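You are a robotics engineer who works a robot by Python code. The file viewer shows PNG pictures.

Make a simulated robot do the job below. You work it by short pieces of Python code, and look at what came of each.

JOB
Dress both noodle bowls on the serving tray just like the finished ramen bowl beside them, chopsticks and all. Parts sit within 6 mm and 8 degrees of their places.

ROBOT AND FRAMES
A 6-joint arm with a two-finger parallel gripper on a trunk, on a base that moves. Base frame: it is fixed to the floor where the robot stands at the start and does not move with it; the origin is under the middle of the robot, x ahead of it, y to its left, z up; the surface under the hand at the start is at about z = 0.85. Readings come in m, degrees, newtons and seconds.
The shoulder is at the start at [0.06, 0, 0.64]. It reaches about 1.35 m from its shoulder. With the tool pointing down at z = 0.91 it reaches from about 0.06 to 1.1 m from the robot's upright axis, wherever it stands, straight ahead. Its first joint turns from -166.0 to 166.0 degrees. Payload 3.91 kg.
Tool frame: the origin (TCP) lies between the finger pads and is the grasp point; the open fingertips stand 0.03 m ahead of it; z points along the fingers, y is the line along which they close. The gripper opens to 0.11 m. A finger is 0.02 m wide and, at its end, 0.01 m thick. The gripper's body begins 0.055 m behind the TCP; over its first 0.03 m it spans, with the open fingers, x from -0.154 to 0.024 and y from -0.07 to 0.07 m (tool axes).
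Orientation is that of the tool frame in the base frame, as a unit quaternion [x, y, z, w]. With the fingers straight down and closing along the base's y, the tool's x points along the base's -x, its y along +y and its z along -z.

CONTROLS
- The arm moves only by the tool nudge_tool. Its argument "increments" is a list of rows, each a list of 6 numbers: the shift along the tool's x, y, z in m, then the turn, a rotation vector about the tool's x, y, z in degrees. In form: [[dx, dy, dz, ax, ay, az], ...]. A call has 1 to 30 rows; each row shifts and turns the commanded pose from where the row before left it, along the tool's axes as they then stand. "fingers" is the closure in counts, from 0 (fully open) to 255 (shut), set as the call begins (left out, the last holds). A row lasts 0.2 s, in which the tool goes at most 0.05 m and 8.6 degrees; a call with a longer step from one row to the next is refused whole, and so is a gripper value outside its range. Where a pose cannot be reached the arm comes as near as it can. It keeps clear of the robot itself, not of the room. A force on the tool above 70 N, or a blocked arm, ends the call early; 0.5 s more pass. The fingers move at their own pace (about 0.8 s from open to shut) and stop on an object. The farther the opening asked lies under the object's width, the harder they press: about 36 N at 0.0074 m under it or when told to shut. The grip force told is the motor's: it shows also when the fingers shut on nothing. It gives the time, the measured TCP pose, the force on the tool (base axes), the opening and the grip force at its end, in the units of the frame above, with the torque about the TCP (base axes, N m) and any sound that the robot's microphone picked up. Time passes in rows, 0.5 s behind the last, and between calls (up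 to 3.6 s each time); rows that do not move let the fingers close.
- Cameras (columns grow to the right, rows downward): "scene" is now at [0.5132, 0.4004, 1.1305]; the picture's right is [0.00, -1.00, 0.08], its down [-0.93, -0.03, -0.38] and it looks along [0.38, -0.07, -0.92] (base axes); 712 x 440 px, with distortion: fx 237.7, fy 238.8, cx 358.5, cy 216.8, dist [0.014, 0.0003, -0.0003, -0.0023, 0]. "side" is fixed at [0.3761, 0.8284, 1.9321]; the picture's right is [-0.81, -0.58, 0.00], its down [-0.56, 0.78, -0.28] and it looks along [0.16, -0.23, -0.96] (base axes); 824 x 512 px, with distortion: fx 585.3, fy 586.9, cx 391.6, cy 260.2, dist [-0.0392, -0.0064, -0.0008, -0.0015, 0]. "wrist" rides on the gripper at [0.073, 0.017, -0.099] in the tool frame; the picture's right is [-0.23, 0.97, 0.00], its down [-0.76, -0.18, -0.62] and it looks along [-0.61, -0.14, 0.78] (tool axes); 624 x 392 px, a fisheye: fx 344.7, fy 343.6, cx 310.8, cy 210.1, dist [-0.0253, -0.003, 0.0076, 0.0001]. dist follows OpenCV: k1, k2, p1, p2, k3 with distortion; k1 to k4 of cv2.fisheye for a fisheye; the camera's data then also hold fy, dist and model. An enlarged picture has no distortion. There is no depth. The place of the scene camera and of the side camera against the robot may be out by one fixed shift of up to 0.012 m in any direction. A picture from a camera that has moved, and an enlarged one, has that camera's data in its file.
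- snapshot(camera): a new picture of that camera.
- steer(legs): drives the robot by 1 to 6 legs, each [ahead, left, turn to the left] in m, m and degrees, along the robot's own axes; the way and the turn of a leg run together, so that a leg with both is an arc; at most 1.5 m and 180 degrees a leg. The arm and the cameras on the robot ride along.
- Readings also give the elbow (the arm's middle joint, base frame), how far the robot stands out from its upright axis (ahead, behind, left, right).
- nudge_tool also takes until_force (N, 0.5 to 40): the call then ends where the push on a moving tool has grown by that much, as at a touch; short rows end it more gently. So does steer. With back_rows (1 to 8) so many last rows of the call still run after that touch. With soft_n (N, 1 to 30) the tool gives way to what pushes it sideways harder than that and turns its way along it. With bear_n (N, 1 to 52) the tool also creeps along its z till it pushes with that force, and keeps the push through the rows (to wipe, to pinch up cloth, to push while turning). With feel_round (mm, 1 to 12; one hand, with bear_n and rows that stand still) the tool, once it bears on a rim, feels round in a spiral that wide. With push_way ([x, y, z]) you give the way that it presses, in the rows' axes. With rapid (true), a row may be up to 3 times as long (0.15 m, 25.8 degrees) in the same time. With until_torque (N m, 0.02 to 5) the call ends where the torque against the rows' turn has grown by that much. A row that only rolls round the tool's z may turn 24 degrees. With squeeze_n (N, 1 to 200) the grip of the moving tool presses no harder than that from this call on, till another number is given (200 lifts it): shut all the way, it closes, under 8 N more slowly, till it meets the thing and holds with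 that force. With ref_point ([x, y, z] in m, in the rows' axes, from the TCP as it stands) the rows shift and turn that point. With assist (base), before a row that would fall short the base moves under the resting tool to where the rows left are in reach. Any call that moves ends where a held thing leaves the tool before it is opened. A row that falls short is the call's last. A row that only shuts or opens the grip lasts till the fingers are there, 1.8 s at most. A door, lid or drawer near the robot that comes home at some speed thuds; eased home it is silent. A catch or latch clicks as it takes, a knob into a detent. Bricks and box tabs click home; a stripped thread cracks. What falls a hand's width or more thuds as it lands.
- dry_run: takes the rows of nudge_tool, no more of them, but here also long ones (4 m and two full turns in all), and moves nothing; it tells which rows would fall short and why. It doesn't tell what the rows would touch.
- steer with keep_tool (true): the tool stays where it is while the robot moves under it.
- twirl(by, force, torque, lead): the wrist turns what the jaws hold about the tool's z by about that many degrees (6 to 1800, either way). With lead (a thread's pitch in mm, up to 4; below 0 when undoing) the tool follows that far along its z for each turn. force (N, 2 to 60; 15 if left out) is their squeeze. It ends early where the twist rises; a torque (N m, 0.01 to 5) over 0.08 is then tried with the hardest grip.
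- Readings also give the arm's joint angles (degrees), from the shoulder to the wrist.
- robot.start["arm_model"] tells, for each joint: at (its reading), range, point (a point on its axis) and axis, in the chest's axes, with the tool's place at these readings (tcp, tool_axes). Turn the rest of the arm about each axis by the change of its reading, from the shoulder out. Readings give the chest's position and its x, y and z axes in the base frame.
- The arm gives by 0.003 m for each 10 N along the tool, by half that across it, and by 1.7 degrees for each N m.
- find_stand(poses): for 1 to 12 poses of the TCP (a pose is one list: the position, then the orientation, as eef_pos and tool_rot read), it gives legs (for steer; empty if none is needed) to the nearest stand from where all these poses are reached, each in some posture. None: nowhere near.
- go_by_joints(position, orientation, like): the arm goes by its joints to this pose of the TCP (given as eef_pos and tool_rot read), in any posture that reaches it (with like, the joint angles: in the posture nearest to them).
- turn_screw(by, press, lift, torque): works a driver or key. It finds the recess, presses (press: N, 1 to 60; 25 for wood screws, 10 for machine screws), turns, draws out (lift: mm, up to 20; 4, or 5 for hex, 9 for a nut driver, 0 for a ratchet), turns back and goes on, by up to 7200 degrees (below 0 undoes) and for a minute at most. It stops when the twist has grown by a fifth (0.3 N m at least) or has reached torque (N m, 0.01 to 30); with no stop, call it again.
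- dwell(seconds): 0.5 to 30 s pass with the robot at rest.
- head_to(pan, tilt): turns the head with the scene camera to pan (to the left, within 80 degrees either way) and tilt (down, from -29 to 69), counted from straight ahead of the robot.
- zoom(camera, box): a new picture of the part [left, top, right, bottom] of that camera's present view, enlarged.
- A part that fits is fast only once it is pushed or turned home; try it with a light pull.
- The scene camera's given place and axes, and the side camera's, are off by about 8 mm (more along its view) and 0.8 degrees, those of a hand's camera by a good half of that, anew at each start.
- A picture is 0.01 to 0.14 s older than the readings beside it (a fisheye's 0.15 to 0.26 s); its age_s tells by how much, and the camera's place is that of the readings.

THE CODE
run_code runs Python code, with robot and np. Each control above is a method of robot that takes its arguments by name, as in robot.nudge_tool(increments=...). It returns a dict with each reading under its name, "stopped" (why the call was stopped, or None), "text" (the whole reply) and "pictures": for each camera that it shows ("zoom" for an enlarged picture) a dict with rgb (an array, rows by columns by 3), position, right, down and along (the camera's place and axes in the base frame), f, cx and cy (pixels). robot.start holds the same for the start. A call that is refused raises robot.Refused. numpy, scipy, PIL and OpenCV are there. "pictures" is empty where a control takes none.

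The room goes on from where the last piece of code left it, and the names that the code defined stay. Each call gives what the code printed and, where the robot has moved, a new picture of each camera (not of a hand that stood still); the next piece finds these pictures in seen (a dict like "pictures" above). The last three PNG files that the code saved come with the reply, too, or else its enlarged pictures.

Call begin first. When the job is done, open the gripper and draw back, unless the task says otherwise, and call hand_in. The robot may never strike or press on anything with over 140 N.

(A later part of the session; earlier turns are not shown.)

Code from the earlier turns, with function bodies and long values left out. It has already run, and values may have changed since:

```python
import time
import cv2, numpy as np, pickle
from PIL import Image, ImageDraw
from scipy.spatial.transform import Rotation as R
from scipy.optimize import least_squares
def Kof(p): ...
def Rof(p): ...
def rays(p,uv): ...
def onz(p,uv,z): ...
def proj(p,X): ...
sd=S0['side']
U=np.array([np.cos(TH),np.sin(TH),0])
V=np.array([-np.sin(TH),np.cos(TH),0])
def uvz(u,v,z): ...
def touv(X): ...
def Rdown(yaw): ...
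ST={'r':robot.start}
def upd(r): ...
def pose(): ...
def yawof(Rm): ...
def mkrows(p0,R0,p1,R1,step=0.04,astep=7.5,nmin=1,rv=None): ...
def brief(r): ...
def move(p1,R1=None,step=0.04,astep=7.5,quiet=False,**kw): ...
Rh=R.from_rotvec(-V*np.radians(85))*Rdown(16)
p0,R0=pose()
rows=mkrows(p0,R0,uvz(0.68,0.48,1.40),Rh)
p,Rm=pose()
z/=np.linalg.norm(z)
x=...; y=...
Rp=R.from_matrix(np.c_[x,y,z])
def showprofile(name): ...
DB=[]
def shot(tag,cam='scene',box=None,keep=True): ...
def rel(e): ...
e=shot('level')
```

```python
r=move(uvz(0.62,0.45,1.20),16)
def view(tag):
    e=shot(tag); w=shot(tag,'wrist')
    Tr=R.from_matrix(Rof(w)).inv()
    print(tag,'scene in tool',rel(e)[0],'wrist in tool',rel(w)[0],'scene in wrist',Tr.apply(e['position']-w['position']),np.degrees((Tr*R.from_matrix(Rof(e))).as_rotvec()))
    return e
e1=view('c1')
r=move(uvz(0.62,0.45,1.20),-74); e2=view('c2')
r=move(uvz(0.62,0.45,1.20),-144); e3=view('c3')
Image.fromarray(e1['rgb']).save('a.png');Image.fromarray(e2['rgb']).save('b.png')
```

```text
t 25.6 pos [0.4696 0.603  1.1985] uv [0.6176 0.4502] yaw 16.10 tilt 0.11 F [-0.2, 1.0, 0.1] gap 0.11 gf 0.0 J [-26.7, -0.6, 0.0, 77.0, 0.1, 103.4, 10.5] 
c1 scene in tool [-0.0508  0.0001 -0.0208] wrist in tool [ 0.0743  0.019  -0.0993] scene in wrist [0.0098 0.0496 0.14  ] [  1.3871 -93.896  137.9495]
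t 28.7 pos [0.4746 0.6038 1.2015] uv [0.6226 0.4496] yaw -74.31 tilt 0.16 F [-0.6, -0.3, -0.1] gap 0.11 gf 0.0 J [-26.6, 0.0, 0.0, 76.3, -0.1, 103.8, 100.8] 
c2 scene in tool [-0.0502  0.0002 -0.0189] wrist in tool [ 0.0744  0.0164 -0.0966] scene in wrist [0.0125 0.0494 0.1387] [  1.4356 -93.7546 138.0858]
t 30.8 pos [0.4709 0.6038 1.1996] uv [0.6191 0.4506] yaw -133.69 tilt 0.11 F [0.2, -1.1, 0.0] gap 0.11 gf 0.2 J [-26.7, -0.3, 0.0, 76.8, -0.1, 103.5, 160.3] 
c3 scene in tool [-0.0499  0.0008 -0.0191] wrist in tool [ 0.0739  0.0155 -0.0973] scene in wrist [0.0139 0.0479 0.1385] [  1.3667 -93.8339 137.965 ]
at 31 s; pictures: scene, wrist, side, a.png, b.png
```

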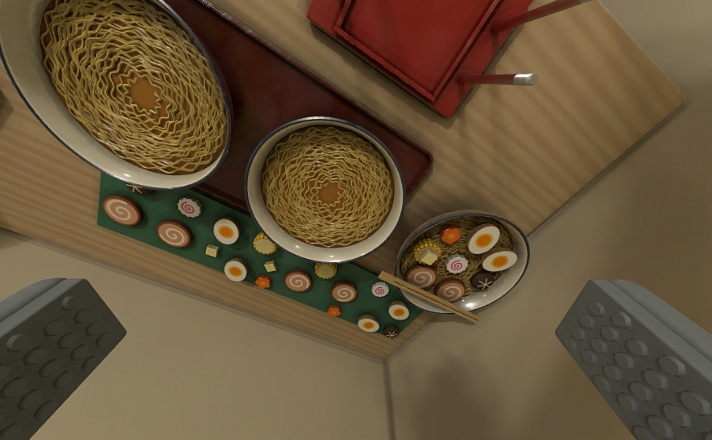

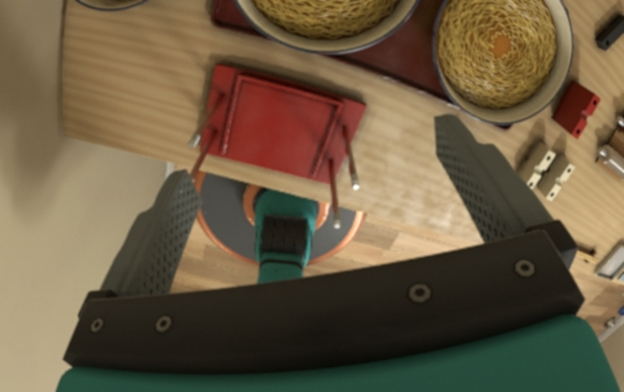

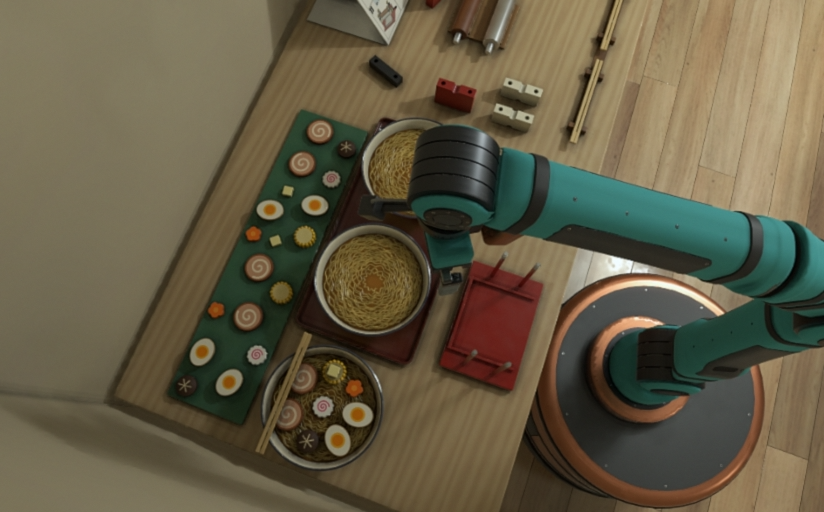

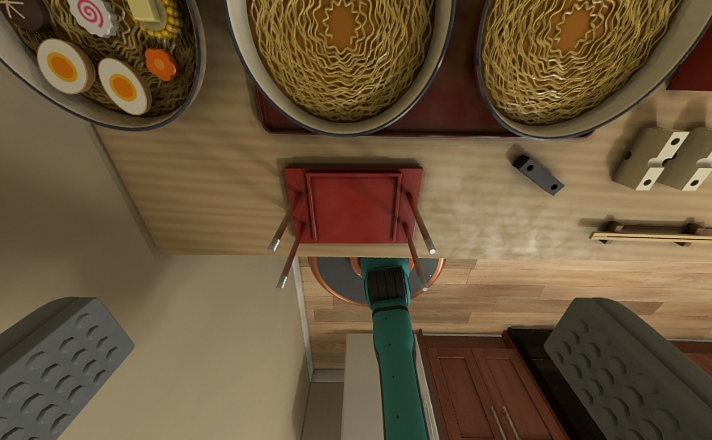

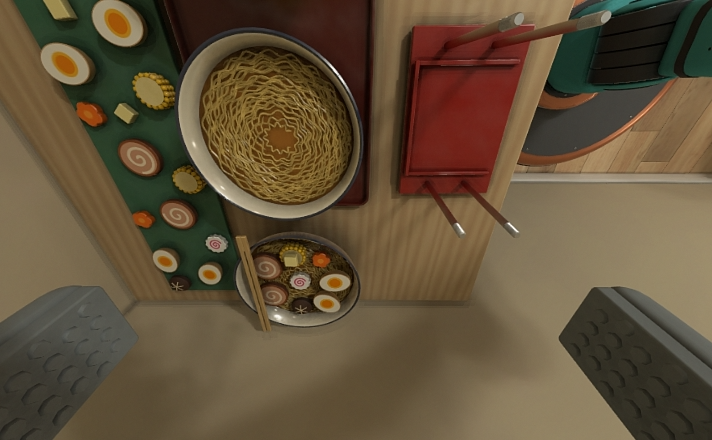

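```python
print(ST['r']['text'])
def tri(obs):
    A=np.zeros((3,3));b=np.zeros(3)
    for p,uv in obs:
        d=rays(p,uv)[0]; M=np.eye(3)-np.outer(d,d); A+=M; b+=M@p['position']
    X=np.linalg.solve(A,b)
    return X,[float(np.round(np.linalg.norm(proj(p,X)[0]-uv),1)) for p,uv in obs]
PINS=[]
for a,b in [((271,250),(462,233)),((280,287),(517,234)),((434,251),(519,19)),((427,290),(607,17))]:
    X,e=tri([(e1,a),(e2,b)]); print(touv(X),e); PINS.append(X)
X,e=tri([(e1,(157,254)),(e2,(470,304)),(e3,(685,102))]); print('table corner',touv(X),e)
X,e=tri([(e2,(133,302)),(e3,(385,360))]); print('table back corner',touv(X),e)
X,e=tri([(e1,(341,22)),(e2,(280,139)),(e3,(329,193))]); print('bowl A centre',touv(X),e)
X,e=tri([(e2,(119,22)),(e3,(226,231))]); print('yolk',touv(X),e)
X,e=tri([(e1,(62,66)),(e2,(326,303)),(e3,(500,261))]); print('yolk model',touv(X),e)
```

```text
t: 30.8
eef_pos: [0.4709, 0.6038, 1.1996]
tool_rot: [0.919, 0.393, 0.0, 0.001]
wrist_force: [0.2, -1.1, 0.0]
wrist_torque: [0.0, 0.0, 0.0]
finger_gap: 0.11
grasp_force: 0.2
joint angles: [-26.7, -0.3, 0.0, 76.8, -0.1, 103.5, 160.3]
elbow: [0.0014, 0.3705, 1.2339]
out of reach, approached as far as the arm can: row 9 (row 9: the arm would meet the robot's body; short by 0.0 m and 3.0 degrees)
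joints allow a turn about the tool's z of: [0.0, -320.0]
robot x, y, heading: [-0.0955, 0.3466, -0.0]
stands out: [0.656, 0.305, 0.318, 0.305]
chest position: [-0.0337, 0.3514, 0.6393]
chest axes: [[1.0, -0.0018, -0.0027], [0.0018, 1.0, -0.0009], [0.0027, 0.0009, 1.0]]
head pan, tilt: [0.0, 29.9]
[0.5106 0.5425 1.0119] [3.2, 3.2]
[0.4514 0.5441 1.0096] [1.6, 1.8]
[0.5125 0.3677 1.0169] [2.5, 4.0]
[0.4553 0.3674 1.0175] [1.9, 3.5]
table corner [0.3722 0.8367 0.8499] [1.9, 1.5, 5.3]
table back corner [1.1523 0.853  0.8204] [1.6, 1.2]
bowl A centre [0.7197 0.4641 0.9054] [4.6, 1.9, 3.7]
yolk [0.8826 0.3451 0.8793] [2.1, 1.3]
yolk model [0.6776 0.7437 0.929 ] [5.2, 1.9, 1.9]
at 31 s; pictures: none, as the robot has not moved
```

```python
L1=0.5952;L2=0.549;L3=0.205
def armpts(p,Rm=None,S=None):
    if S is None: S=np.array(ST['r']['chest position'])+[-0.001,-0.0007,0.0006]
    zt=np.array([0,0,-1.]) if Rm is None else Rm.as_matrix()[:,2]
    W=np.asarray(p)-L3*zt; d=W-S; r=np.hypot(d[0],d[1]); D=np.linalg.norm(d)
    c=(L1**2+D**2-L2**2)/(2*L1*D)
    if c>1: return None
    el=np.arctan2(d[2],r)+np.arccos(c); h=np.array([d[0],d[1],0])/r
    return S,S+L1*(np.cos(el)*h+np.array([0,0,np.sin(el)])),W
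def segd(a,b,x):
    t=np.clip((x-a)@(b-a)/((b-a)@(b-a)),0,1); return np.linalg.norm(a+t*(b-a)-x)
EDGE=[uvz(0.365,v,0.85) for v in np.arange(-0.6,0.83,0.01)]
def clear(p,Rm=None,S=None):
    a=armpts(p,Rm,S)
    if a is None: return None
    S,E,W=a
    return round(min(min(segd(S,E,x),segd(E,W,x)) for x in PINS),3), round(min(segd(S,E,x) for x in EDGE),3)
print(armpts(pose()[0])[1],ST['r']['elbow'])
px={'pork1':(319,131),'pork2':(302,163),'mush1':(346,148),'naru1':(331,179),'butt1':(288,190),'egg1':(270,210),'egg2':(315,205),'carr1':(254,233),'butt2':(276,241),'corn1':(305,236),'pork3':(259,267),'corn2':(281,292),'carr2':(216,310),'pork4':(248,316),'egg3':(202,351),'naru2':(257,354),'egg4':(229,382),'mush2':(186,384)}
P0={k:onz(sd,v,0.875)[0] for k,v in px.items()}
Ss=[uvz(u,v,0.64) for u,v in [(0.063,0.347),(0.10,0.45),(0.15,0.45),(0.2,0.45),(0.15,0.35),(0.15,0.2)]]
for k,X in P0.items():
    print(k,touv(X)[:2],[clear(X+[0,0,0.015],None,S) for S in Ss])
```

```text
[0.0044 0.3703 1.2335] [0.0014, 0.3705, 1.2339]
pork1 [0.924  0.1941] [(np.float64(0.143), np.float64(0.139)), (np.float64(0.111), np.float64(0.12)), (np.float64(0.11), np.float64(0.102)), (np.float64(0.104), np.float64(0.078)), (np.float64(0.136), np.float64(0.11)), (np.float64(0.215), np.float64(0.116))]
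pork2 [0.9295 0.2711] [(np.float64(0.128), np.float64(0.141)), (np.float64(0.122), np.float64(0.125)), (np.float64(0.123), np.float64(0.106)), (np.float64(0.118), np.float64(0.082)), (np.float64(0.132), np.float64(0.112)), (np.float64(0.196), np.float64(0.112))]
mush1 [0.8591 0.2111] [(np.float64(0.161), np.float64(0.179)), (np.float64(0.142), np.float64(0.156)), (np.float64(0.152), np.float64(0.132)), (np.float64(0.154), np.float64(0.104)), (np.float64(0.174), np.float64(0.141)), (np.float64(0.22), np.float64(0.145))]
naru1 [0.8628 0.2838] [(np.float64(0.141), np.float64(0.181)), (np.float64(0.136), np.float64(0.161)), (np.float64(0.147), np.float64(0.137)), (np.float64(0.156), np.float64(0.109)), (np.float64(0.158), np.float64(0.142)), (np.float64(0.191), np.float64(0.142))]
butt1 [0.9334 0.3338] [(np.float64(0.116), np.float64(0.14)), (np.float64(0.127), np.float64(0.127)), (np.float64(0.132), np.float64(0.108)), (np.float64(0.127), np.float64(0.084)), (np.float64(0.127), np.float64(0.111)), (np.float64(0.174), np.float64(0.107))]
egg1 [0.9502 0.384 ] [(np.float64(0.105), np.float64(0.128)), (np.float64(0.127), np.float64(0.119)), (np.float64(0.129), np.float64(0.102)), (np.float64(0.124), np.float64(0.079)), (np.float64(0.112), np.float64(0.103)), (np.float64(0.154), np.float64(0.096))]
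egg2 [0.872  0.3451] [(np.float64(0.13), np.float64(0.177)), (np.float64(0.139), np.float64(0.16)), (np.float64(0.15), np.float64(0.137)), (np.float64(0.16), np.float64(0.11)), (np.float64(0.151), np.float64(0.139)), (np.float64(0.171), np.float64(0.135))]
carr1 [0.9606 0.4376] [(np.float64(0.093), np.float64(0.119)), (np.float64(0.129), np.float64(0.114)), (np.float64(0.13), np.float64(0.098)), (np.float64(0.126), np.float64(0.075)), (np.float64(0.101), np.float64(0.096)), (np.float64(0.128), np.float64(0.086))]
butt2 [0.9147 0.4381] [(np.float64(0.12), np.float64(0.149)), (np.float64(0.153), np.float64(0.14)), (np.float64(0.162), np.float64(0.12)), (np.float64(0.154), np.float64(0.095)), (np.float64(0.138), np.float64(0.118)), (np.float64(0.147), np.float64(0.108))]
corn1 [0.8665 0.4102] [(np.float64(0.129), np.float64(0.179)), (np.float64(0.151), np.float64(0.165)), (np.float64(0.161), np.float64(0.142)), (np.float64(0.168), np.float64(0.114)), (np.float64(0.15), np.float64(0.141)), (np.float64(0.154), np.float64(0.132))]
pork3 [0.9248 0.4963] [(np.float64(0.124), np.float64(0.139)), (np.float64(0.151), np.float64(0.134)), (np.float64(0.155), np.float64(0.115)), (np.float64(0.149), np.float64(0.09)), (np.float64(0.126), np.float64(0.111)), (np.float64(0.131), np.float64(0.096))]
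corn2 [0.8673 0.5266] [(np.float64(0.148), np.float64(0.171)), (np.float64(0.151), np.float64(0.164)), (np.float64(0.162), np.float64(0.14)), (np.float64(0.17), np.float64(0.113)), (np.float64(0.166), np.float64(0.134)), (np.float64(0.139), np.float64(0.119))]
carr2 [0.9671 0.5987] [(np.float64(0.096), np.float64(0.097)), (np.float64(0.1), np.float64(0.105)), (np.float64(0.105), np.float64(0.09)), (np.float64(0.103), np.float64(0.068)), (np.float64(0.093), np.float64(0.081)), (np.float64(0.051), np.float64(0.059))]
pork4 [0.9069 0.5888] [(np.float64(0.129), np.float64(0.141)), (np.float64(0.137), np.float64(0.14)), (np.float64(0.152), np.float64(0.119)), (np.float64(0.145), np.float64(0.094)), (np.float64(0.133), np.float64(0.111)), (np.float64(0.106), np.float64(0.092))]
egg3 [0.9598 0.6761] [(np.float64(0.072), np.float64(0.088)), (np.float64(0.086), np.float64(0.102)), (np.float64(0.091), np.float64(0.087)), (np.float64(0.089), np.float64(0.066)), (np.float64(0.104), np.float64(0.075)), (np.float64(0.018), np.float64(0.046))]
naru2 [0.8638 0.647 ] [(np.float64(0.122), np.float64(0.159)), (np.float64(0.141), np.float64(0.158)), (np.float64(0.152), np.float64(0.134)), (np.float64(0.161), np.float64(0.107)), (np.float64(0.149), np.float64(0.124)), (np.float64(0.115), np.float64(0.101))]
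egg4 [0.8913 0.7098] [(np.float64(0.1), np.float64(0.131)), (np.float64(0.138), np.float64(0.137)), (np.float64(0.137), np.float64(0.116)), (np.float64(0.129), np.float64(0.09)), (np.float64(0.137), np.float64(0.103)), (np.float64(0.067), np.float64(0.076))]
mush2 [0.9622 0.7394] [(np.float64(0.038), np.float64(0.069)), (np.float64(0.069), np.float64(0.092)), (np.float64(0.073), np.float64(0.079)), (np.float64(0.07), np.float64(0.058)), (np.float64(0.081), np.float64(0.063)), (np.float64(0.042), np.float64(0.026))]
at 31 s; pictures: none, as the robot has not moved
```

```python
r=move(uvz(0.62,0.42,1.20),-20)
d=uvz(0.03,0.455,0)-np.array([-0.0955,0.3466,0])
r=upd(robot.steer(legs=[[float(d[0]),float(d[1]),0],[0,0,34]],keep_tool=True))
print(r['text'])
print(touv(np.array(r['chest position'])), touv(np.array(r['robot x, y, heading'])))
def clear(p,Rm=None,S=None):
    a=armpts(p,Rm,S)
    if a is None: return None
    S,E,W=a
    return float(round(min(min(segd(S,E,x),segd(E,W,x)) for x in PINS),3)), float(round(min(segd(S,E,x) for x in EDGE),3))
for k,X in P0.items(): print(k,clear(X+[0,0,0.015]))
```

```text
t 34.5 pos [0.4811 0.574  1.1988] uv [0.6207 0.4192] yaw -20.15 tilt 0.26 F [0.8, 0.0, 0.5] gap 0.11 gf 0.0 J [-23.5, -0.8, 0.0, 77.4, 0.0, 103.3, 43.5] 
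t: 42.1
eef_pos: [0.4823, 0.5664, 1.1995]
tool_rot: [0.179, 0.984, 0.002, 0.0]
wrist_force: [-0.3, 0.2, -0.2]
wrist_torque: [0.01, 0.0, -0.01]
finger_gap: 0.11
grasp_force: 0.0
joint angles: [24.5, -3.5, 0.0, 80.2, 0.3, 103.1, 29.5]
elbow: [-0.0351, 0.4853, 1.2371]
robot x, y, heading: [-0.0984, 0.4505, 33.3]
stands out: [0.64, 0.305, 0.305, 0.33]
chest position: [-0.0451, 0.4822, 0.6392]
chest axes: [[0.8356, 0.5494, -0.0025], [-0.5494, 0.8356, 0.0007], [0.0025, 0.0008, 1.0]]
head pan, tilt: [0.0, 29.9]
[0.0896 0.476  0.6392] [ 0.0296  0.4602 33.3   ]
pork1 (0.105, 0.119)
pork2 (0.115, 0.125)
mush1 (0.134, 0.157)
naru1 (0.131, 0.163)
butt1 (0.124, 0.128)
egg1 (0.131, 0.121)
egg2 (0.137, 0.163)
carr1 (0.13, 0.117)
butt2 (0.155, 0.144)
corn1 (0.152, 0.169)
pork3 (0.142, 0.138)
corn2 (0.145, 0.169)
carr2 (0.094, 0.109)
pork4 (0.133, 0.145)
egg3 (0.087, 0.107)
naru2 (0.141, 0.165)
egg4 (0.141, 0.144)
mush2 (0.075, 0.097)
at 42 s; pictures: scene, wrist, side
```

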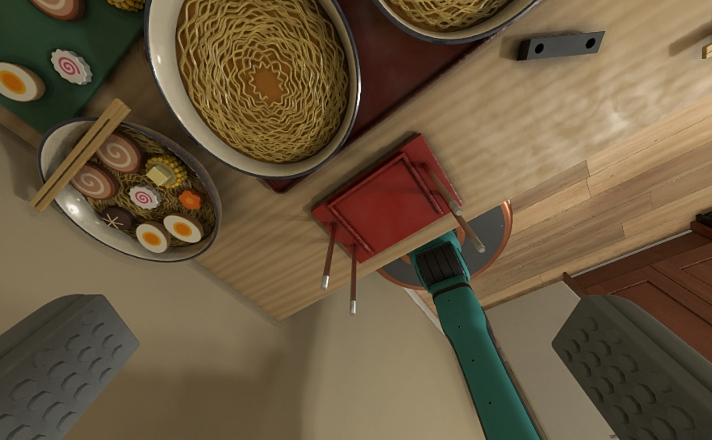

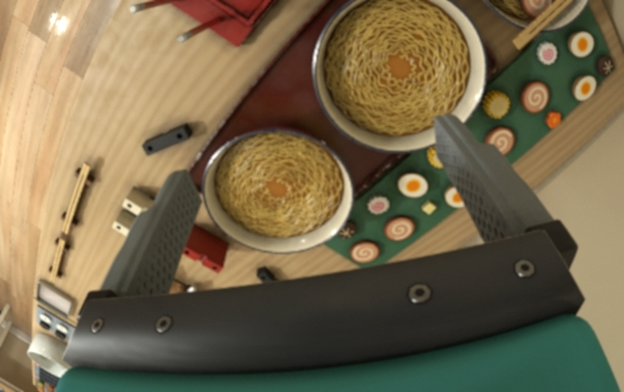

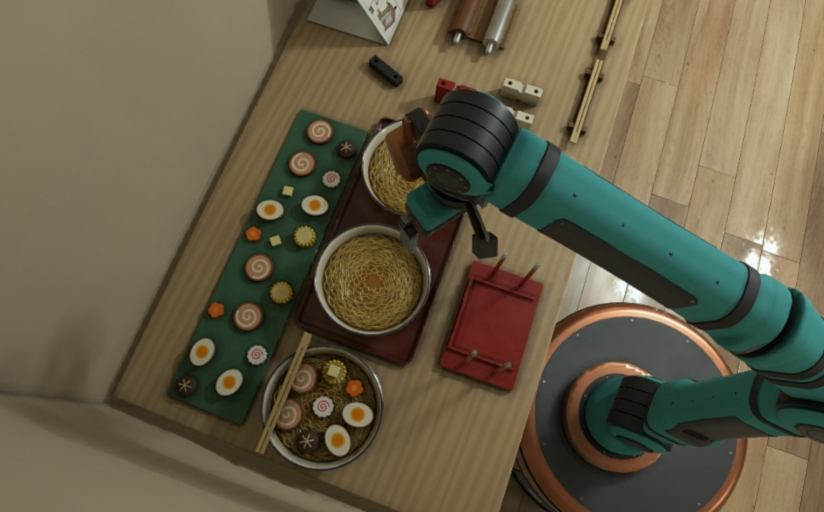

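```python
def Rt(yt,lean=0):
    # table-frame yaw; lean about tool y (deg)
    return Rdown(yt+16)*R.from_euler('y',lean,degrees=True)
def ytof(Rm):
    y=Rm.as_matrix()[:,1]; return (np.degrees(np.arctan2(-y[0],y[1]))-16+180)%360-180
def leanof(Rm):
    D=(Rdown(ytof(Rm)+16).inv()*Rm).as_rotvec(); return np.degrees(D[1])
def rows_to(p0,R0,p1,yt1,lean1,step,astep,nmin=1):
    y0=ytof(R0); l0=leanof(R0); E0=(Rt(y0,l0).inv()*R0).as_rotvec()
    n=int(max(nmin,np.ceil(np.linalg.norm(p1-p0)/step),np.ceil(np.hypot(yt1-y0,lean1-l0)/astep)))
    rows=[];Rc=R0
    for i in range(1,n+1):
        s=i/n; Rn=Rt(y0+(yt1-y0)*s,l0+(lean1-l0)*s)*R.from_rotvec(E0*(1-s))
        rows.append([float(x) for x in list(Rc.inv().apply((p1-p0)/n))+list(np.degrees((Rc.inv()*Rn).as_rotvec()))]); Rc=Rn
    return rows
def go(u,v,z,yt=None,lean=None,step=0.04,astep=7.5,quiet=False,**kw):
    p0,R0=pose(); p1=uvz(u,v,z)
    if yt is None: yt=ytof(R0)
    if lean is None: lean=0
    c=clear(p1,Rt(yt,lean)); assert c is not None and c[0]>0.09 and c[1]>0.09,('clearance',c)
    rows=rows_to(p0,R0,p1,yt,lean,step,astep)
    while rows:
        r=upd(robot.nudge_tool(increments=rows[:30],**kw)); rows=rows[30:]
        if r['stopped']: break
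    if 'out of reach' in r['text']: print([l for l in r['text'].split('\n') if 'reach' in l])
    if not quiet or r['stopped']: brief(r)
    return r
VIEWS={}
def fullview(tag,n=3):
    e=shot(tag,keep=False); e['tiles']=[]
    w=shot(tag,'wrist',keep=False); e['wrist']=w
    W,H=712,440
    for j in range(n):
        for i in range(n):
            bw=W/n+8; bh=bw*H/W
            x0=i*(W-bw)/(n-1); y0=j*(H-bh)/(n-1)
            t=robot.zoom(camera='scene',box=[int(x0),int(y0),int(x0+bw),int(y0+bh)])['pictures']['zoom']
            e['tiles'].append(t)
    e['J']=ST['r']['joint angles']; e['chest']=(ST['r']['chest position'],ST['r']['chest axes'])
    VIEWS[tag]=e; return e
t0=time.time()
for i,(u,v,z,yt) in enumerate([(0.80,0.30,1.12,0),(0.82,0.55,1.12,0),(0.75,0.60,1.12,-90),(0.78,0.30,1.12,-90)]):
    go(u,v,z,yt); e=fullview('v%d'%i); Image.fromarray(e['rgb']).save('v%d.png'%i)
print(time.time()-t0)
print([(t['f'],t['cx'],t['cy'],t['rgb'].shape, np.abs(t['position']-e['position']).max()) for t in e['tiles']])
for i in range(3): Image.fromarray(VIEWS['v%d'%i]['rgb']).save('v%d.png'%i)
```

```text
t 44.6 pos [0.6848 0.5111 1.1192] uv [0.7992 0.3025] yaw 15.98 tilt 0.26 F [-0.3, 0.2, 0.1] gap 0.11 gf 0.0 J [31.2, 14.4, 0.0, 67.2, 0.1, 98.1, -13.8] 
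t 46.4 pos [0.6375 0.753  1.1222] uv [0.8204 0.5481] yaw 15.98 tilt 0.26 F [-0.5, -0.4, 0.7] gap 0.11 gf 0.0 J [11.6, 14.9, 0.0, 66.3, -0.3, 98.6, 5.7] 
t 50.1 pos [0.5562 0.7853 1.1168] uv [0.7511 0.6016] yaw -73.99 tilt 0.41 F [-0.5, 0.5, -0.3] gap 0.11 gf 0.1 J [6.7, 8.2, 0.0, 75.6, 0.2, 96.3, 100.6] 
t 52.3 pos [0.6664 0.5042 1.121 ] uv [0.7796 0.301 ] yaw -73.99 tilt 0.16 F [-1.1, -0.4, -0.3] gap 0.11 gf 0.0 J [31.7, 12.3, 0.0, 69.8, 0.1, 97.6, 75.6] 
32.30798149108887
[(705.0, 1030.9, 629.0, (443, 712, 3), np.float64(0.0)), (694.1, 363.2, 627.4, (443, 712, 3), np.float64(0.0)), (704.6, -314.9, 631.3, (443, 712, 3), np.float64(0.0)), (704.6, 1033.5, 213.3, (443, 712, 3), np.float64(0.0)), (693.4, 363.3, 213.3, (443, 712, 3), np.float64(0.0)), (701.3, -313.3, 213.2, (443, 712, 3), np.float64(0.0)), (700.5, 1026.7, -201.8, (443, 712, 3), np.float64(0.0)), (694.1, 363.2, -202.2, (443, 712, 3), np.float64(0.0)), (700.5, -311.2, -204.3, (443, 712, 3), np.float64(0.0))]
at 52 s; pictures: scene, wrist, side, v0.png, v1.png, v2.png
```

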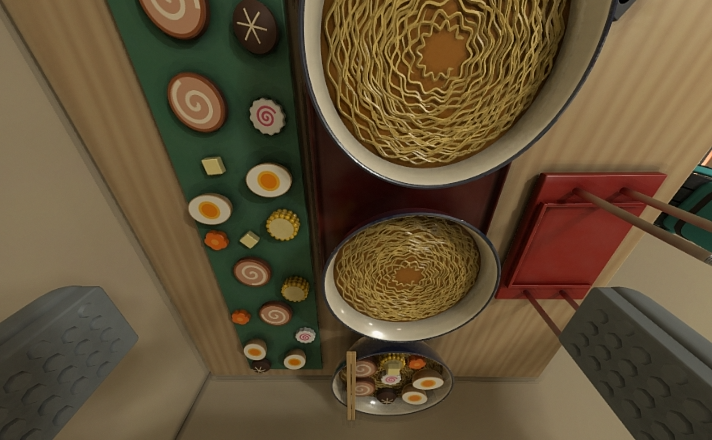

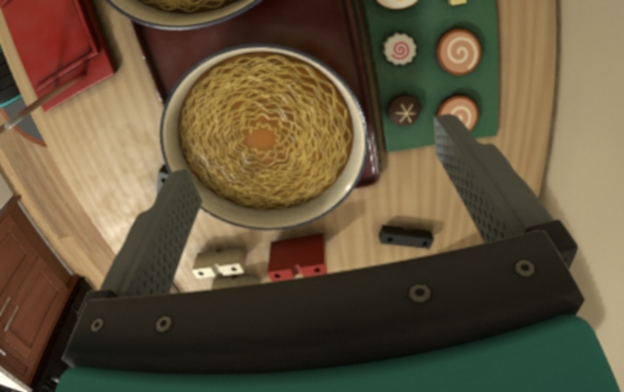

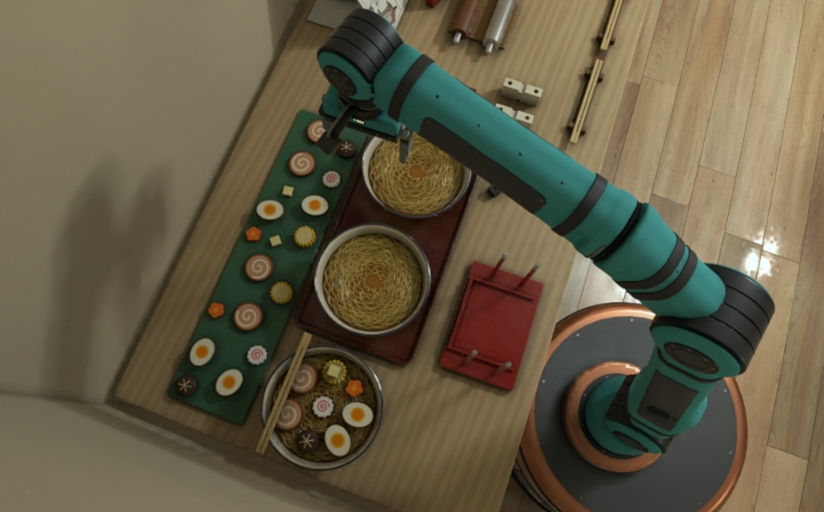

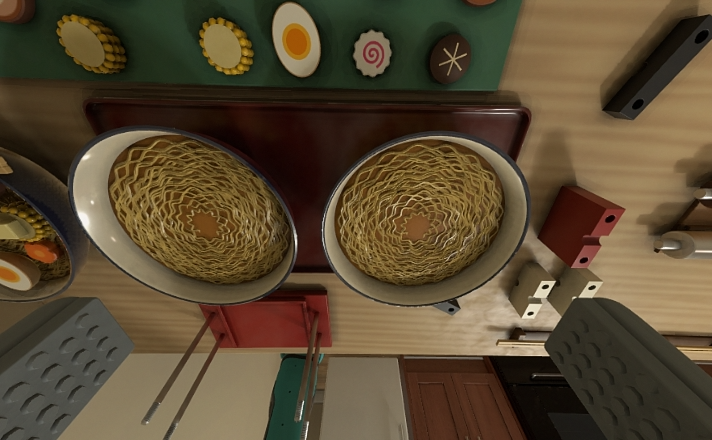

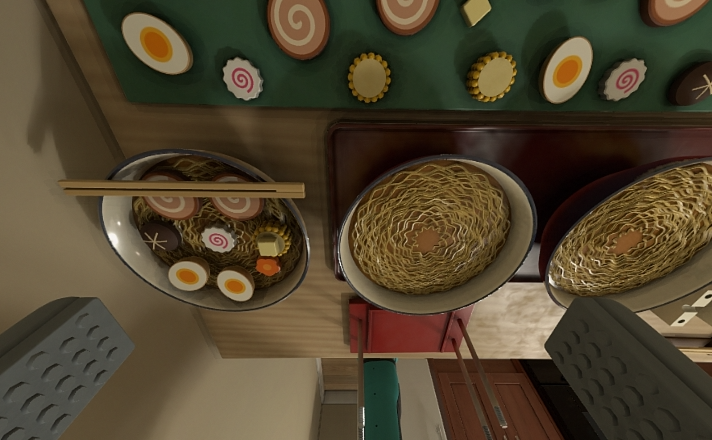

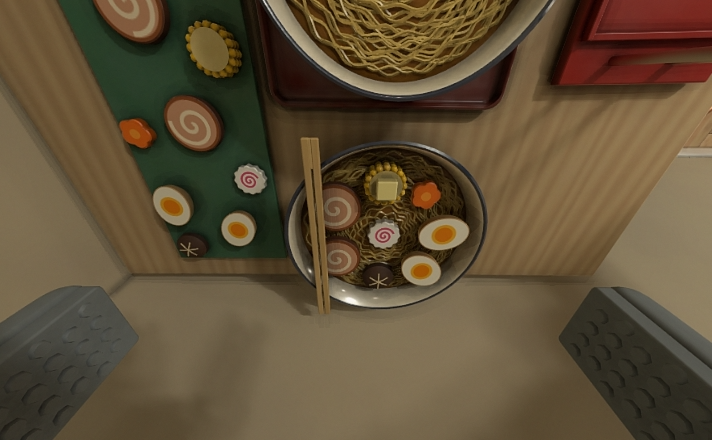

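```python
for i,(u,v,z,yt) in enumerate([(0.78,0.30,1.12,-150),(0.76,0.55,1.12,-150),(0.68,0.66,1.10,-140),(0.72,0.68,1.08,-90),(0.72,0.68,1.08,0),(0.74,0.66,1.10,90),(0.70,0.62,1.12,150),(0.78,0.42,1.12,150),(0.82,0.42,1.12,90),(0.91,0.60,1.05,0),(0.91,0.33,1.05,0)]):
    go(u,v,z,yt); e=fullview('v%d'%(i+4))
for i in (7,8,13): Image.fromarray(VIEWS['v%d'%i]['rgb']).save('v%d.png'%i)
```

```text
t 54.7 pos [0.6669 0.5028 1.12  ] uv [0.7797 0.2995] yaw -134.10 tilt 0.23 F [0.1, -0.4, 0.2] gap 0.11 gf 0.0 J [31.8, 12.5, 0.0, 69.8, -0.1, 97.5, 135.6] 
t 56.6 pos [0.5793 0.7353 1.1215] uv [0.7595 0.5471] yaw -134.10 tilt 0.46 F [-0.4, 0.1, 0.0] gap 0.11 gf 0.0 J [11.1, 8.4, 0.0, 74.9, -0.4, 96.4, 156.1] 
t 57.9 pos [0.47   0.8236 1.0994] uv [0.6788 0.6621] yaw -123.69 tilt 0.58 F [-0.4, -0.1, 1.7] gap 0.11 gf 0.0 J [0.1, 2.3, 0.0, 84.5, 0.6, 92.8, 157.1] 
t 59.9 pos [0.5055 0.8525 1.0805] uv [0.7209 0.6801] yaw -74.06 tilt 0.16 F [-0.1, 0.5, 0.6] gap 0.11 gf 0.1 J [-0.5, 6.6, 0.0, 81.4, 0.0, 91.8, 107.8] 
t 62.9 pos [0.5038 0.8512 1.0815] uv [0.7189 0.6794] yaw 16.10 tilt 0.41 F [0.3, 0.2, -0.7] gap 0.11 gf 0.0 J [-0.7, 6.6, 0.0, 81.3, -0.3, 92.2, 17.9] 
t 65.7 pos [0.5298 0.8396 1.0992] uv [0.7407 0.661 ] yaw 106.10 tilt 0.16 F [-1.2, 0.2, -0.3] gap 0.11 gf 0.2 J [1.6, 8.2, 0.0, 77.5, 0.0, 94.1, -74.4] 
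t 67.7 pos [0.5022 0.7891 1.1193] uv [0.7003 0.6201] yaw 165.52 tilt 0.32 F [0.2, -0.3, 0.2] gap 0.11 gf 0.1 J [4.3, 3.7, 0.0, 80.8, 0.3, 95.3, -136.5] 
t 69.8 pos [0.6343 0.6168 1.121 ] uv [0.7797 0.4181] yaw 166.11 tilt 0.11 F [0.6, 0.2, 0.5] gap 0.11 gf 0.1 J [22.1, 10.5, 0.0, 72.3, 0.0, 97.1, -154.9] 
t 72.1 pos [0.673  0.6317 1.1219] uv [0.821  0.4217] yaw 106.26 tilt 0.26 F [-0.1, 0.5, -0.4] gap 0.11 gf 0.2 J [21.6, 14.6, 0.0, 66.8, -0.1, 98.2, -94.5] 
t 75.3 pos [0.7084 0.8284 1.048 ] uv [0.9093 0.601 ] yaw 16.10 tilt 0.16 F [0.7, 0.0, -1.2] gap 0.11 gf 0.2 J [8.7, 24.0, 0.0, 60.8, 0.1, 95.0, 8.5] 
t 77.3 pos [0.7851 0.5693 1.0515] uv [0.9116 0.3308] yaw 15.63 tilt 0.26 F [0.6, 0.4, 0.2] gap 0.11 gf 0.1 J [27.4, 24.8, 0.0, 59.3, -0.1, 95.8, -9.8]
at 77 s; pictures: scene, wrist, side, v7.png, v8.png, v13.png
```

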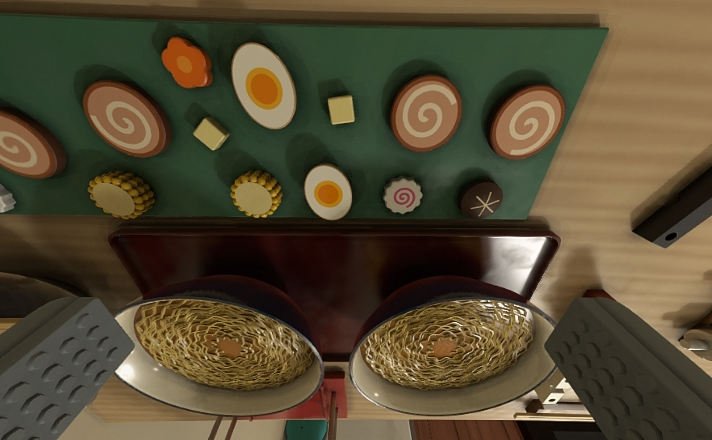

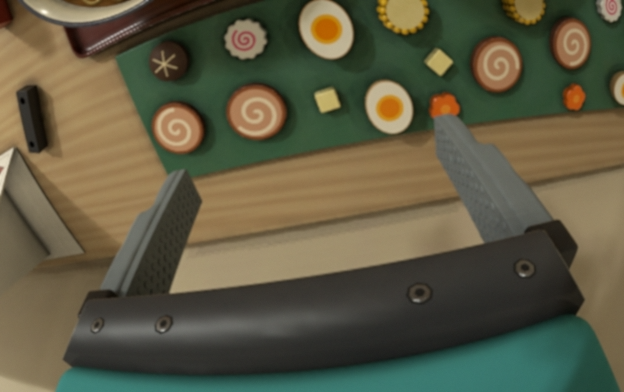

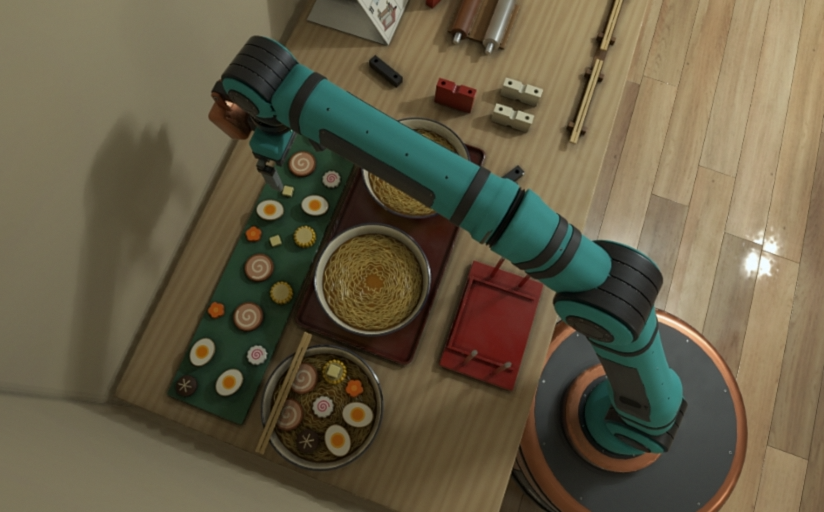

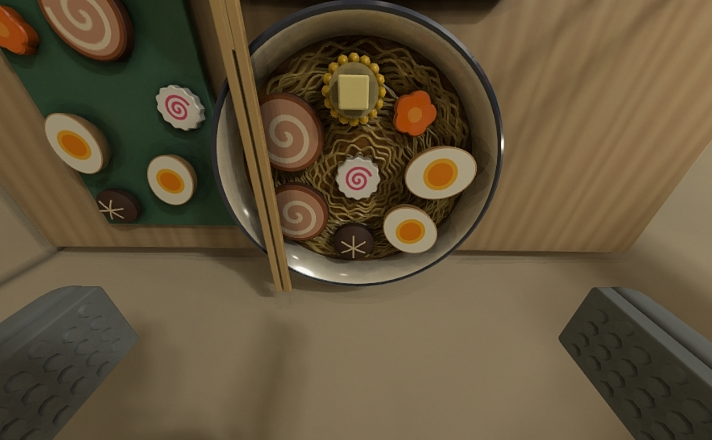

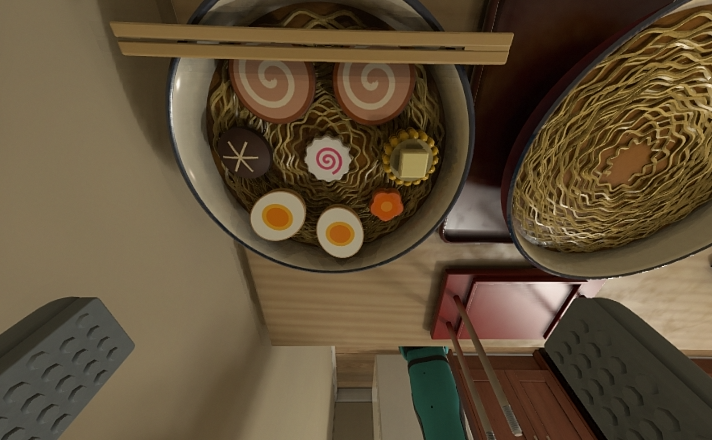

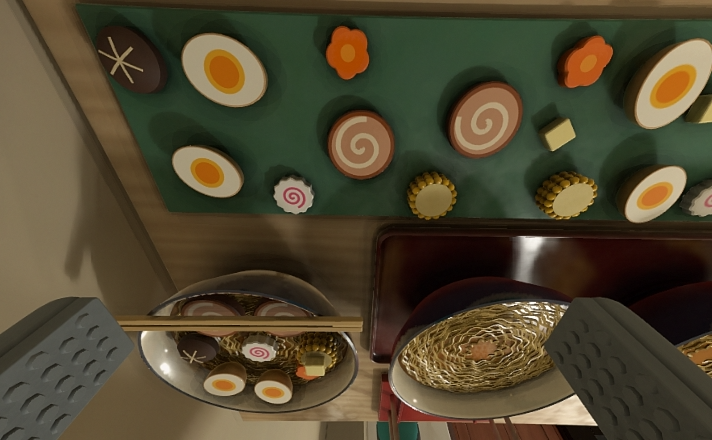

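```python
CAL={'s':np.zeros(3),'d':np.zeros(3),'w':np.zeros(3)}
def cpose(e,cal=None):
    cal=cal or CAL
    Rc=Rof(e); return np.array(e['position'])+cal['s']+Rc@cal['d'], Rc@R.from_rotvec(cal['w']).as_matrix()
def fix(e,t=None,cal=None):
    o,Rc=cpose(e,cal); t=t or e
    q={k:t[k] for k in ('f','cx','cy','fy','dist','model','rgb') if k in t}
    q.update(position=o,right=Rc[:,0],down=Rc[:,1],along=Rc[:,2]); return q
def sample(e,X):
    sh=X.shape[:2]; X=X.reshape(-1,3)
    out=np.zeros(sh+(3,),np.uint8); ok=np.zeros(sh,bool)
    o,Rc=cpose(e); front=((X-o)@Rc[:,2]>0.01).reshape(sh)
    for t in [e]+e.get('tiles',[]):
        q=proj(fix(e,t),X).astype(np.float32).reshape(sh+(2,)); H,W=t['rgb'].shape[:2]
        m=front&(q[...,0]>1)&(q[...,0]<W-2)&(q[...,1]>1)&(q[...,1]<H-2)
        if m.any():
            im=cv2.remap(np.ascontiguousarray(t['rgb']),q[...,0],q[...,1],cv2.INTER_LINEAR); out[m]=im[m]; ok|=m
    return out,ok
def ortho(e,u,v,z,hu,hv=None,res=0.00025):
    hv=hv or hu; nu=int(round(hu/res)); nv=int(round(hv/res))
    uu=u-np.arange(-nu,nu+1)*res; vv=v-np.arange(-nv,nv+1)*res
    X=uu[:,None,None]*U+vv[None,:,None]*V+np.array([0,0,z])
    return sample(e,X)
PP={k:np.r_[touv(X)[:2],0.875] for k,X in P0.items()}
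for k,uv in {'m_pork1':(303,378),'m_pork2':(289,414),'m_corn':(334,372),'m_carr':(354,388),'m_naru':(323,407),'m_egg1':(358,415),'m_egg2':(338,441),'m_mush':(308,441)}.items():
    PP[k]=touv(onz(sd,uv,0.92)[0])
ims=[ortho(VIEWS[t],0.80,0.48,0.875,0.21,0.36,0.0008)[0] for t in ('v12','v11')]
Image.fromarray(np.vstack(ims)).save('a.png')
ims=[ortho(VIEWS[t],0.72,0.705,0.92,0.12,0.12,0.0006)[0] for t in ('v2','v6','v7','v8','v9','v10')]
Image.fromarray(np.vstack([np.hstack(ims[:3]),np.hstack(ims[3:])])).save('b.png')
```

```text
at 77 s; pictures: a.png, b.png
```

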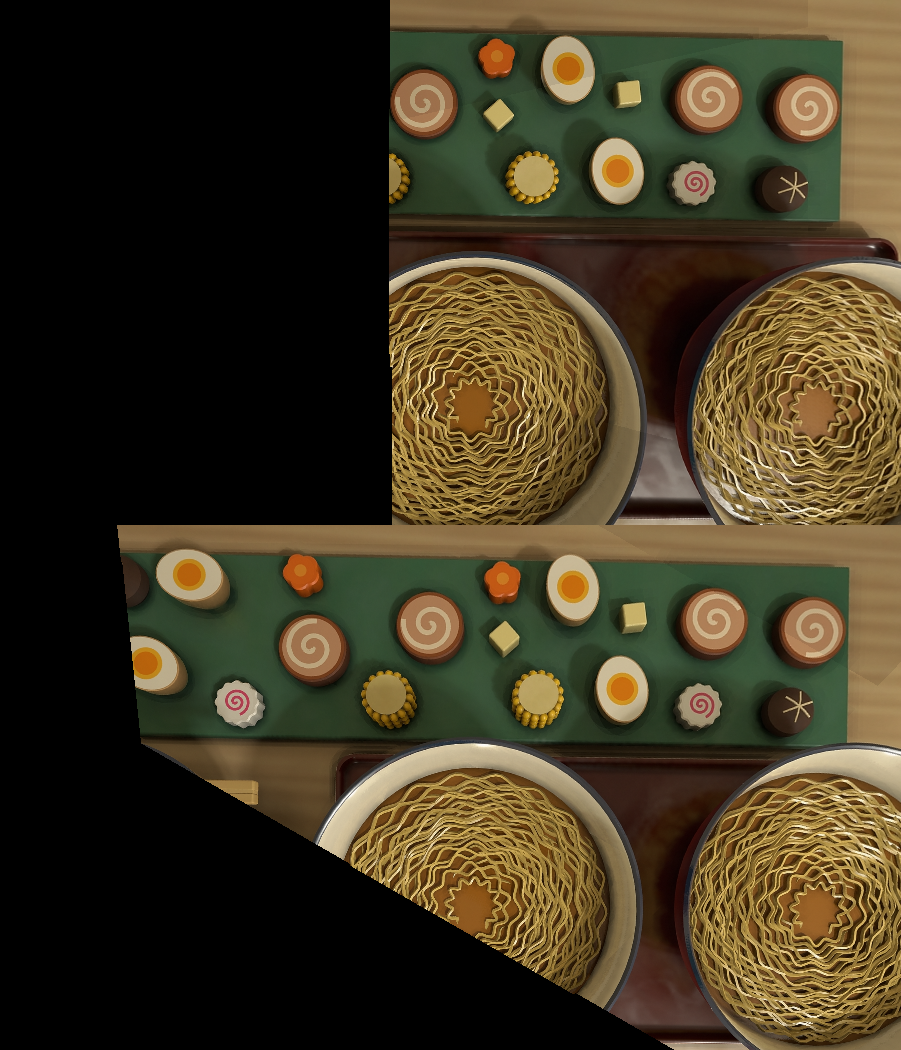

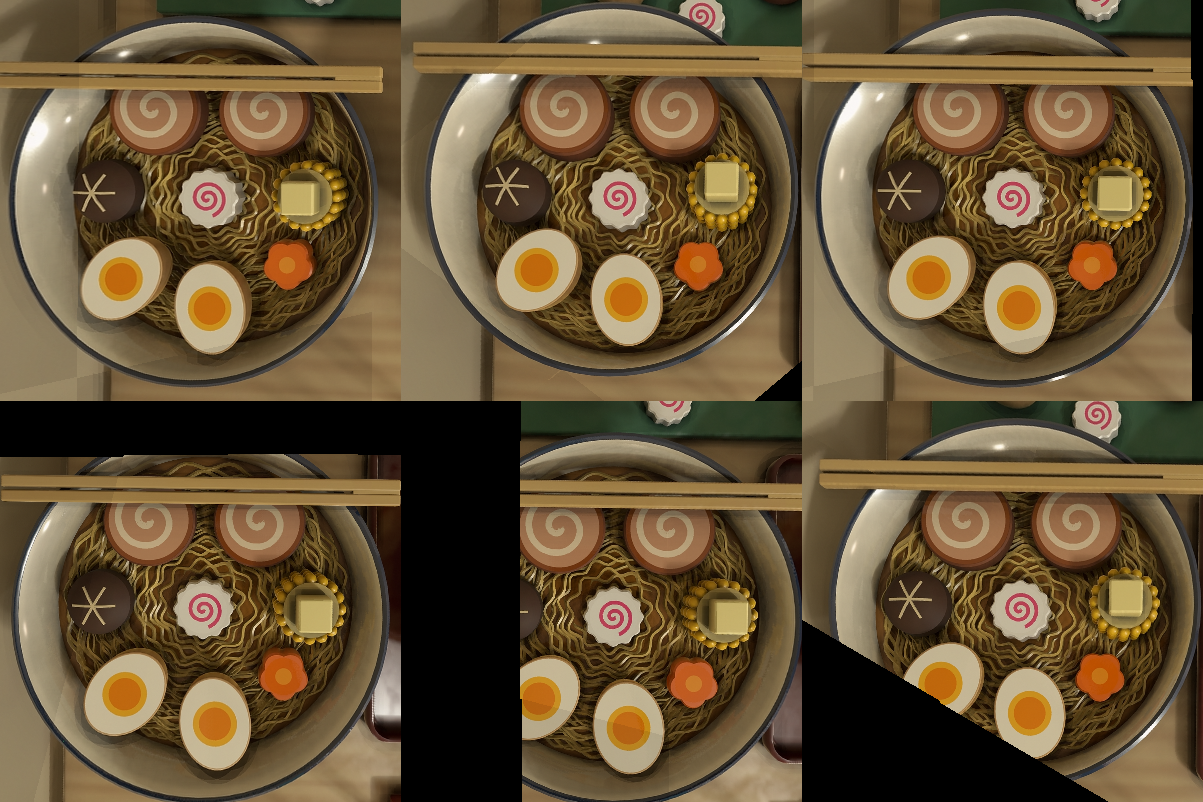

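```python
RAD={'pork':0.019,'egg':0.016,'naru':0.013,'mush':0.013,'carr':0.016,'corn':0.018,'butt':0.011}
def kind(k): return k.replace('m_','').rstrip('0123456789AB_')
def viewq(e,X):
    o,Rc=cpose(e); d=X-o; dist=np.linalg.norm(d); ang=np.degrees(np.arccos(-d[2]/dist))
    q=proj(fix(e),X)[0]
    return dist,ang,q
def ncc(img,tpl,rad,res):
    n=int(rad/res); c=tpl.shape[0]//2; T=tpl[c-n:c+n+1,c-n:c+n+1].astype(np.float32)
    yy,xx=np.mgrid[-n:n+1,-n:n+1]; M=((xx**2+yy**2)<=n*n).astype(np.float32)
    s=cv2.matchTemplate(img.astype(np.float32),T,cv2.TM_CCOEFF_NORMED,mask=np.dstack([M]*3)); s[~np.isfinite(s)]=-1; s[s>1.001]=-1
    i,j=np.unravel_index(np.argmax(s),s.shape); di=dj=0
    if 0<i<s.shape[0]-1 and 0<j<s.shape[1]-1:
        di=0.5*(s[i-1,j]-s[i+1,j])/(s[i-1,j]-2*s[i,j]+s[i+1,j]); dj=0.5*(s[i,j-1]-s[i,j+1])/(s[i,j-1]-2*s[i,j]+s[i,j+1])
    else: return 0,0,-1
    h=s.shape[0]//2
    return -(i+di-h)*res,-(j+dj-h)*res,float(s[i,j])
def collect(keys,search=0.014,res=0.0004,thr=0.85,tags=None):
    OBS=[]
    for k in keys:
        u,v,z=PP[k]; X=uvz(u,v,z); rad=RAD[kind(k)]
        cand=[]
        for t,e in VIEWS.items():
            if tags and t not in tags: continue
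            dist,ang,q=viewq(e,X)
            if ang<52 and 25<q[0]<690 and 22<q[1]<420 and not(q[1]>265 and (q[0]<150 or q[0]>540)): cand.append((ang+dist*60,t))
        cand.sort()
        if len(cand)<2: continue
        tpl=ortho(VIEWS[cand[0][1]],u,v,z,rad+search,res=res)[0]
        for _,t in cand:
            im=ortho(VIEWS[t],u,v,z,rad+search,res=res)[0]
            du,dv,s=ncc(im,tpl,rad,res)
            if s>thr:
                o,Rc=cpose(VIEWS[t]); c=Rc.T@(uvz(u+du,v+dv,z)-o); OBS.append((k,t,c/np.linalg.norm(c),s))
    return OBS
def BA(OBS,perview=None,tcp=False):
    ks=sorted({o[0] for o in OBS if sum(q[0]==o[0] for q in OBS)>2}); OBS=[o for o in OBS if o[0] in ks]; ts=sorted({o[1] for o in OBS})
    ki=np.array([ks.index(o[0]) for o in OBS]); ti=np.array([ts.index(o[1]) for o in OBS]); C=np.array([o[2] for o in OBS])
    O=np.array([VIEWS[t]['position'] for t in ts]); RR=np.array([Rof(VIEWS[t]) for t in ts])
    def f(x):
        d=x[:3];w=x[3:6];X=x[6:6+3*len(ks)].reshape(-1,3)
        o=O+CAL['s']+RR@d; Rc=RR@R.from_rotvec(w).as_matrix(); ex=[]
        if perview:
            y=x[6+3*len(ks):].reshape(-1,6); o=o+y[:,:3]; Rc=R.from_rotvec(y[:,3:]).as_matrix()@Rc
            ex=(y/np.array([perview[0]]*3+[perview[1]]*3)).ravel()*0.15
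        D=np.einsum('nij,nj->ni',Rc[ti],C); v=X[ki]-o[ti]
        return np.r_[(np.cross(v,D)*1000).ravel(),ex]
    x0=np.r_[CAL['d'],CAL['w'],np.array([uvz(*PP[k]) for k in ks]).ravel(),np.zeros(6*len(ts) if perview else 0)]
    s=least_squares(f,x0,loss='soft_l1',f_scale=0.4,x_scale=0.001)
    rr=np.linalg.norm(f(s.x)[:3*len(OBS)].reshape(-1,3),axis=1)
    print('n',len(OBS),'rms',np.sqrt((rr**2).mean()),'med',np.median(rr),'d',s.x[:3],'w',np.degrees(s.x[3:6]))
    return s.x,ks,ts,rr,OBS
keys=[k for k in PP if kind(k) in('pork','egg','naru','mush')]
# first centre the start values with the best view
for it in range(3):
    OBS=collect(keys,search=0.016 if it==0 else 0.006)
    x,ks,ts,rr,OBS=BA(OBS)
    CAL['d']=x[:3];CAL['w']=x[3:6]
    for i,k in enumerate(ks): PP[k]=touv(x[6+3*i:9+3*i])
for k in ks: print(k,PP[k],sum(o[0]==k for o in OBS))
x2,ks,ts,rr,OBS=BA(OBS,perview=(0.001,0.003))
for t,y in zip(ts,x2[6+3*len(ks):].reshape(-1,6)): print(t,y[:3]*1000,np.degrees(y[3:]),sum(o[1]==t for o in OBS), rel(VIEWS[t])[0]*1000)
```

```text
n 100 rms 0.09304959899538079 med 0.07005568778242798 d [ 0.005  -0.0043  0.0066] w [-0.2132  0.0787 -0.2281]
n 117 rms 0.07631038312197114 med 0.057825507626194934 d [ 0.005  -0.0042  0.0064] w [-0.2236  0.0805 -0.2285]
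n 116 rms 0.07734926063961152 med 0.057646224713587046 d [ 0.005  -0.0044  0.0066] w [-0.2246  0.0798 -0.2269]
egg1 [0.9505 0.3763 0.8785] 7
egg2 [0.8703 0.3383 0.8784] 8
egg3 [0.9592 0.6669 0.8784] 7
egg4 [0.8944 0.6988 0.8785] 9
m_egg1 [0.6553 0.6867 0.9268] 8
m_egg2 [0.6785 0.7335 0.9268] 7
m_mush [0.717  0.7507 0.9246] 7
m_naru [0.7179 0.6931 0.9178] 8
m_pork1 [0.7622 0.6555 0.9176] 7
m_pork2 [0.7659 0.7224 0.9178] 3
mush1 [0.8516 0.2132 0.8764] 5
naru1 [0.8622 0.2789 0.8692] 8
naru2 [0.8632 0.6414 0.8688] 6
pork1 [0.9247 0.1911 0.8695] 4
pork2 [0.9298 0.267  0.8698] 5
pork3 [0.9283 0.4959 0.8696] 9
pork4 [0.9059 0.5836 0.8695] 8
n 116 rms 0.05028085352235092 med 0.03203958068039639 d [ 0.005  -0.0034  0.0049] w [-0.227   0.0742 -0.2389]
v0 [-0.0035 -0.0325 -0.0124] [ 0.0002 -0.0048 -0.0047] 3 [-50.8214   0.0969 -20.7709]
v1 [ 0.0795 -0.1722  0.0035] [ 0.0234  0.0022 -0.0055] 8 [-51.2091   0.6508 -19.63  ]
v10 [-0.0796  0.0966  0.0202] [-0.0144 -0.0209  0.0091] 10 [-49.4979  -0.2234 -20.1782]
v11 [-0.0375 -0.0341 -0.0664] [ 0.0181 -0.0134 -0.0045] 10 [-50.1687  -1.5013 -20.2008]
v12 [-0.1444 -0.0924 -0.1478] [ 0.0254 -0.035   0.0069] 7 [-50.9511  -0.2578 -18.5011]
v13 [ 0.0379 -0.1426  0.0852] [0.0373 0.0245 0.0182] 6 [-50.8583   0.0331 -19.9865]
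v14 [ 0.108   0.0394 -0.0548] [0.0215 0.0351 0.0056] 6 [-50.1367  -0.1627 -19.9122]
v2 [ 0.0407 -0.0234  0.0789] [-0.0045  0.0027  0.0036] 10 [-50.7884  -0.9889 -20.1149]
v3 [-0.0259  0.1816  0.0699] [-0.0376 -0.0084  0.0083] 6 [-51.2154  -0.5897 -20.3816]
v4 [0.1618 0.072  0.0708] [-0.0075  0.0356  0.0034] 7 [-50.4656   0.7672 -20.3186]
v5 [-0.128  -0.0068 -0.0389] [ 0.0041 -0.0242 -0.013 ] 13 [-49.6895  -0.9186 -19.5524]
v6 [-0.0383 -0.0312 -0.0606] [-0.0004 -0.0042 -0.0113] 7 [-50.4586   0.0391 -20.2283]
v7 [ 0.1169  0.1176 -0.0382] [-0.0385  0.024  -0.0007] 8 [-50.5878  -0.0003 -20.4418]
v8 [-0.0126 -0.0091  0.0625] [-0.0011  0.0021 -0.0108] 5 [-51.0896   1.2546 -19.8526]
v9 [-0.075   0.0373  0.028 ] [-0.0272 -0.0077 -0.0047] 10 [-50.184    0.0282 -20.12  ]
at 77 s; pictures: none, as the robot has not moved
```

```python
RELS=[rel(e) for e in VIEWS.values()]+[rel(e) for e in DB if e['cam']=='scene']
def setrel():
    global TC,RC
    TC=np.mean([a for a,b in RELS],0); RC=R.concatenate([b for a,b in RELS]).mean()
setrel(); print(TC,np.std([a for a,b in RELS],0),np.degrees(np.std([(b*RC.inv()).as_rotvec() for a,b in RELS],0)))
def toolpose(e):
    Rm=R.from_matrix(Rof(e))*RC.inv(); return np.array(e['position'])-Rm.apply(TC),Rm
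def padview(e,side,res=0.0001,gap=0.11):
    p,Rm=toolpose(e)
    zz=np.arange(0.045,-0.005,-res); xx=np.arange(-0.025,0.025,res)
    X=np.stack(np.broadcast_arrays(xx[None,:],side*gap/2,zz[:,None]),-1)
    im=sample(e,Rm.apply(X.reshape(-1,3)).reshape(X.shape)+p)[0].copy()
    cv2.rectangle(im,(int(0.015/res),int(0.015/res)),(int(0.035/res),2000),(255,255,0),1)
    return im
Image.fromarray(np.vstack([np.hstack([padview(VIEWS[t],s) for t in ('v1','v3','v12')]) for s in (1,-1)])).save('a.png')
Image.fromarray(np.hstack([VIEWS['v1']['tiles'][6]['rgb'],VIEWS['v1']['tiles'][8]['rgb']])).save('b.png')
```

```text
[-0.0505 -0.0001 -0.0199] [0.0005 0.0006 0.0007] [0.0646 0.0741 0.0606]
at 77 s; pictures: a.png, b.png
```

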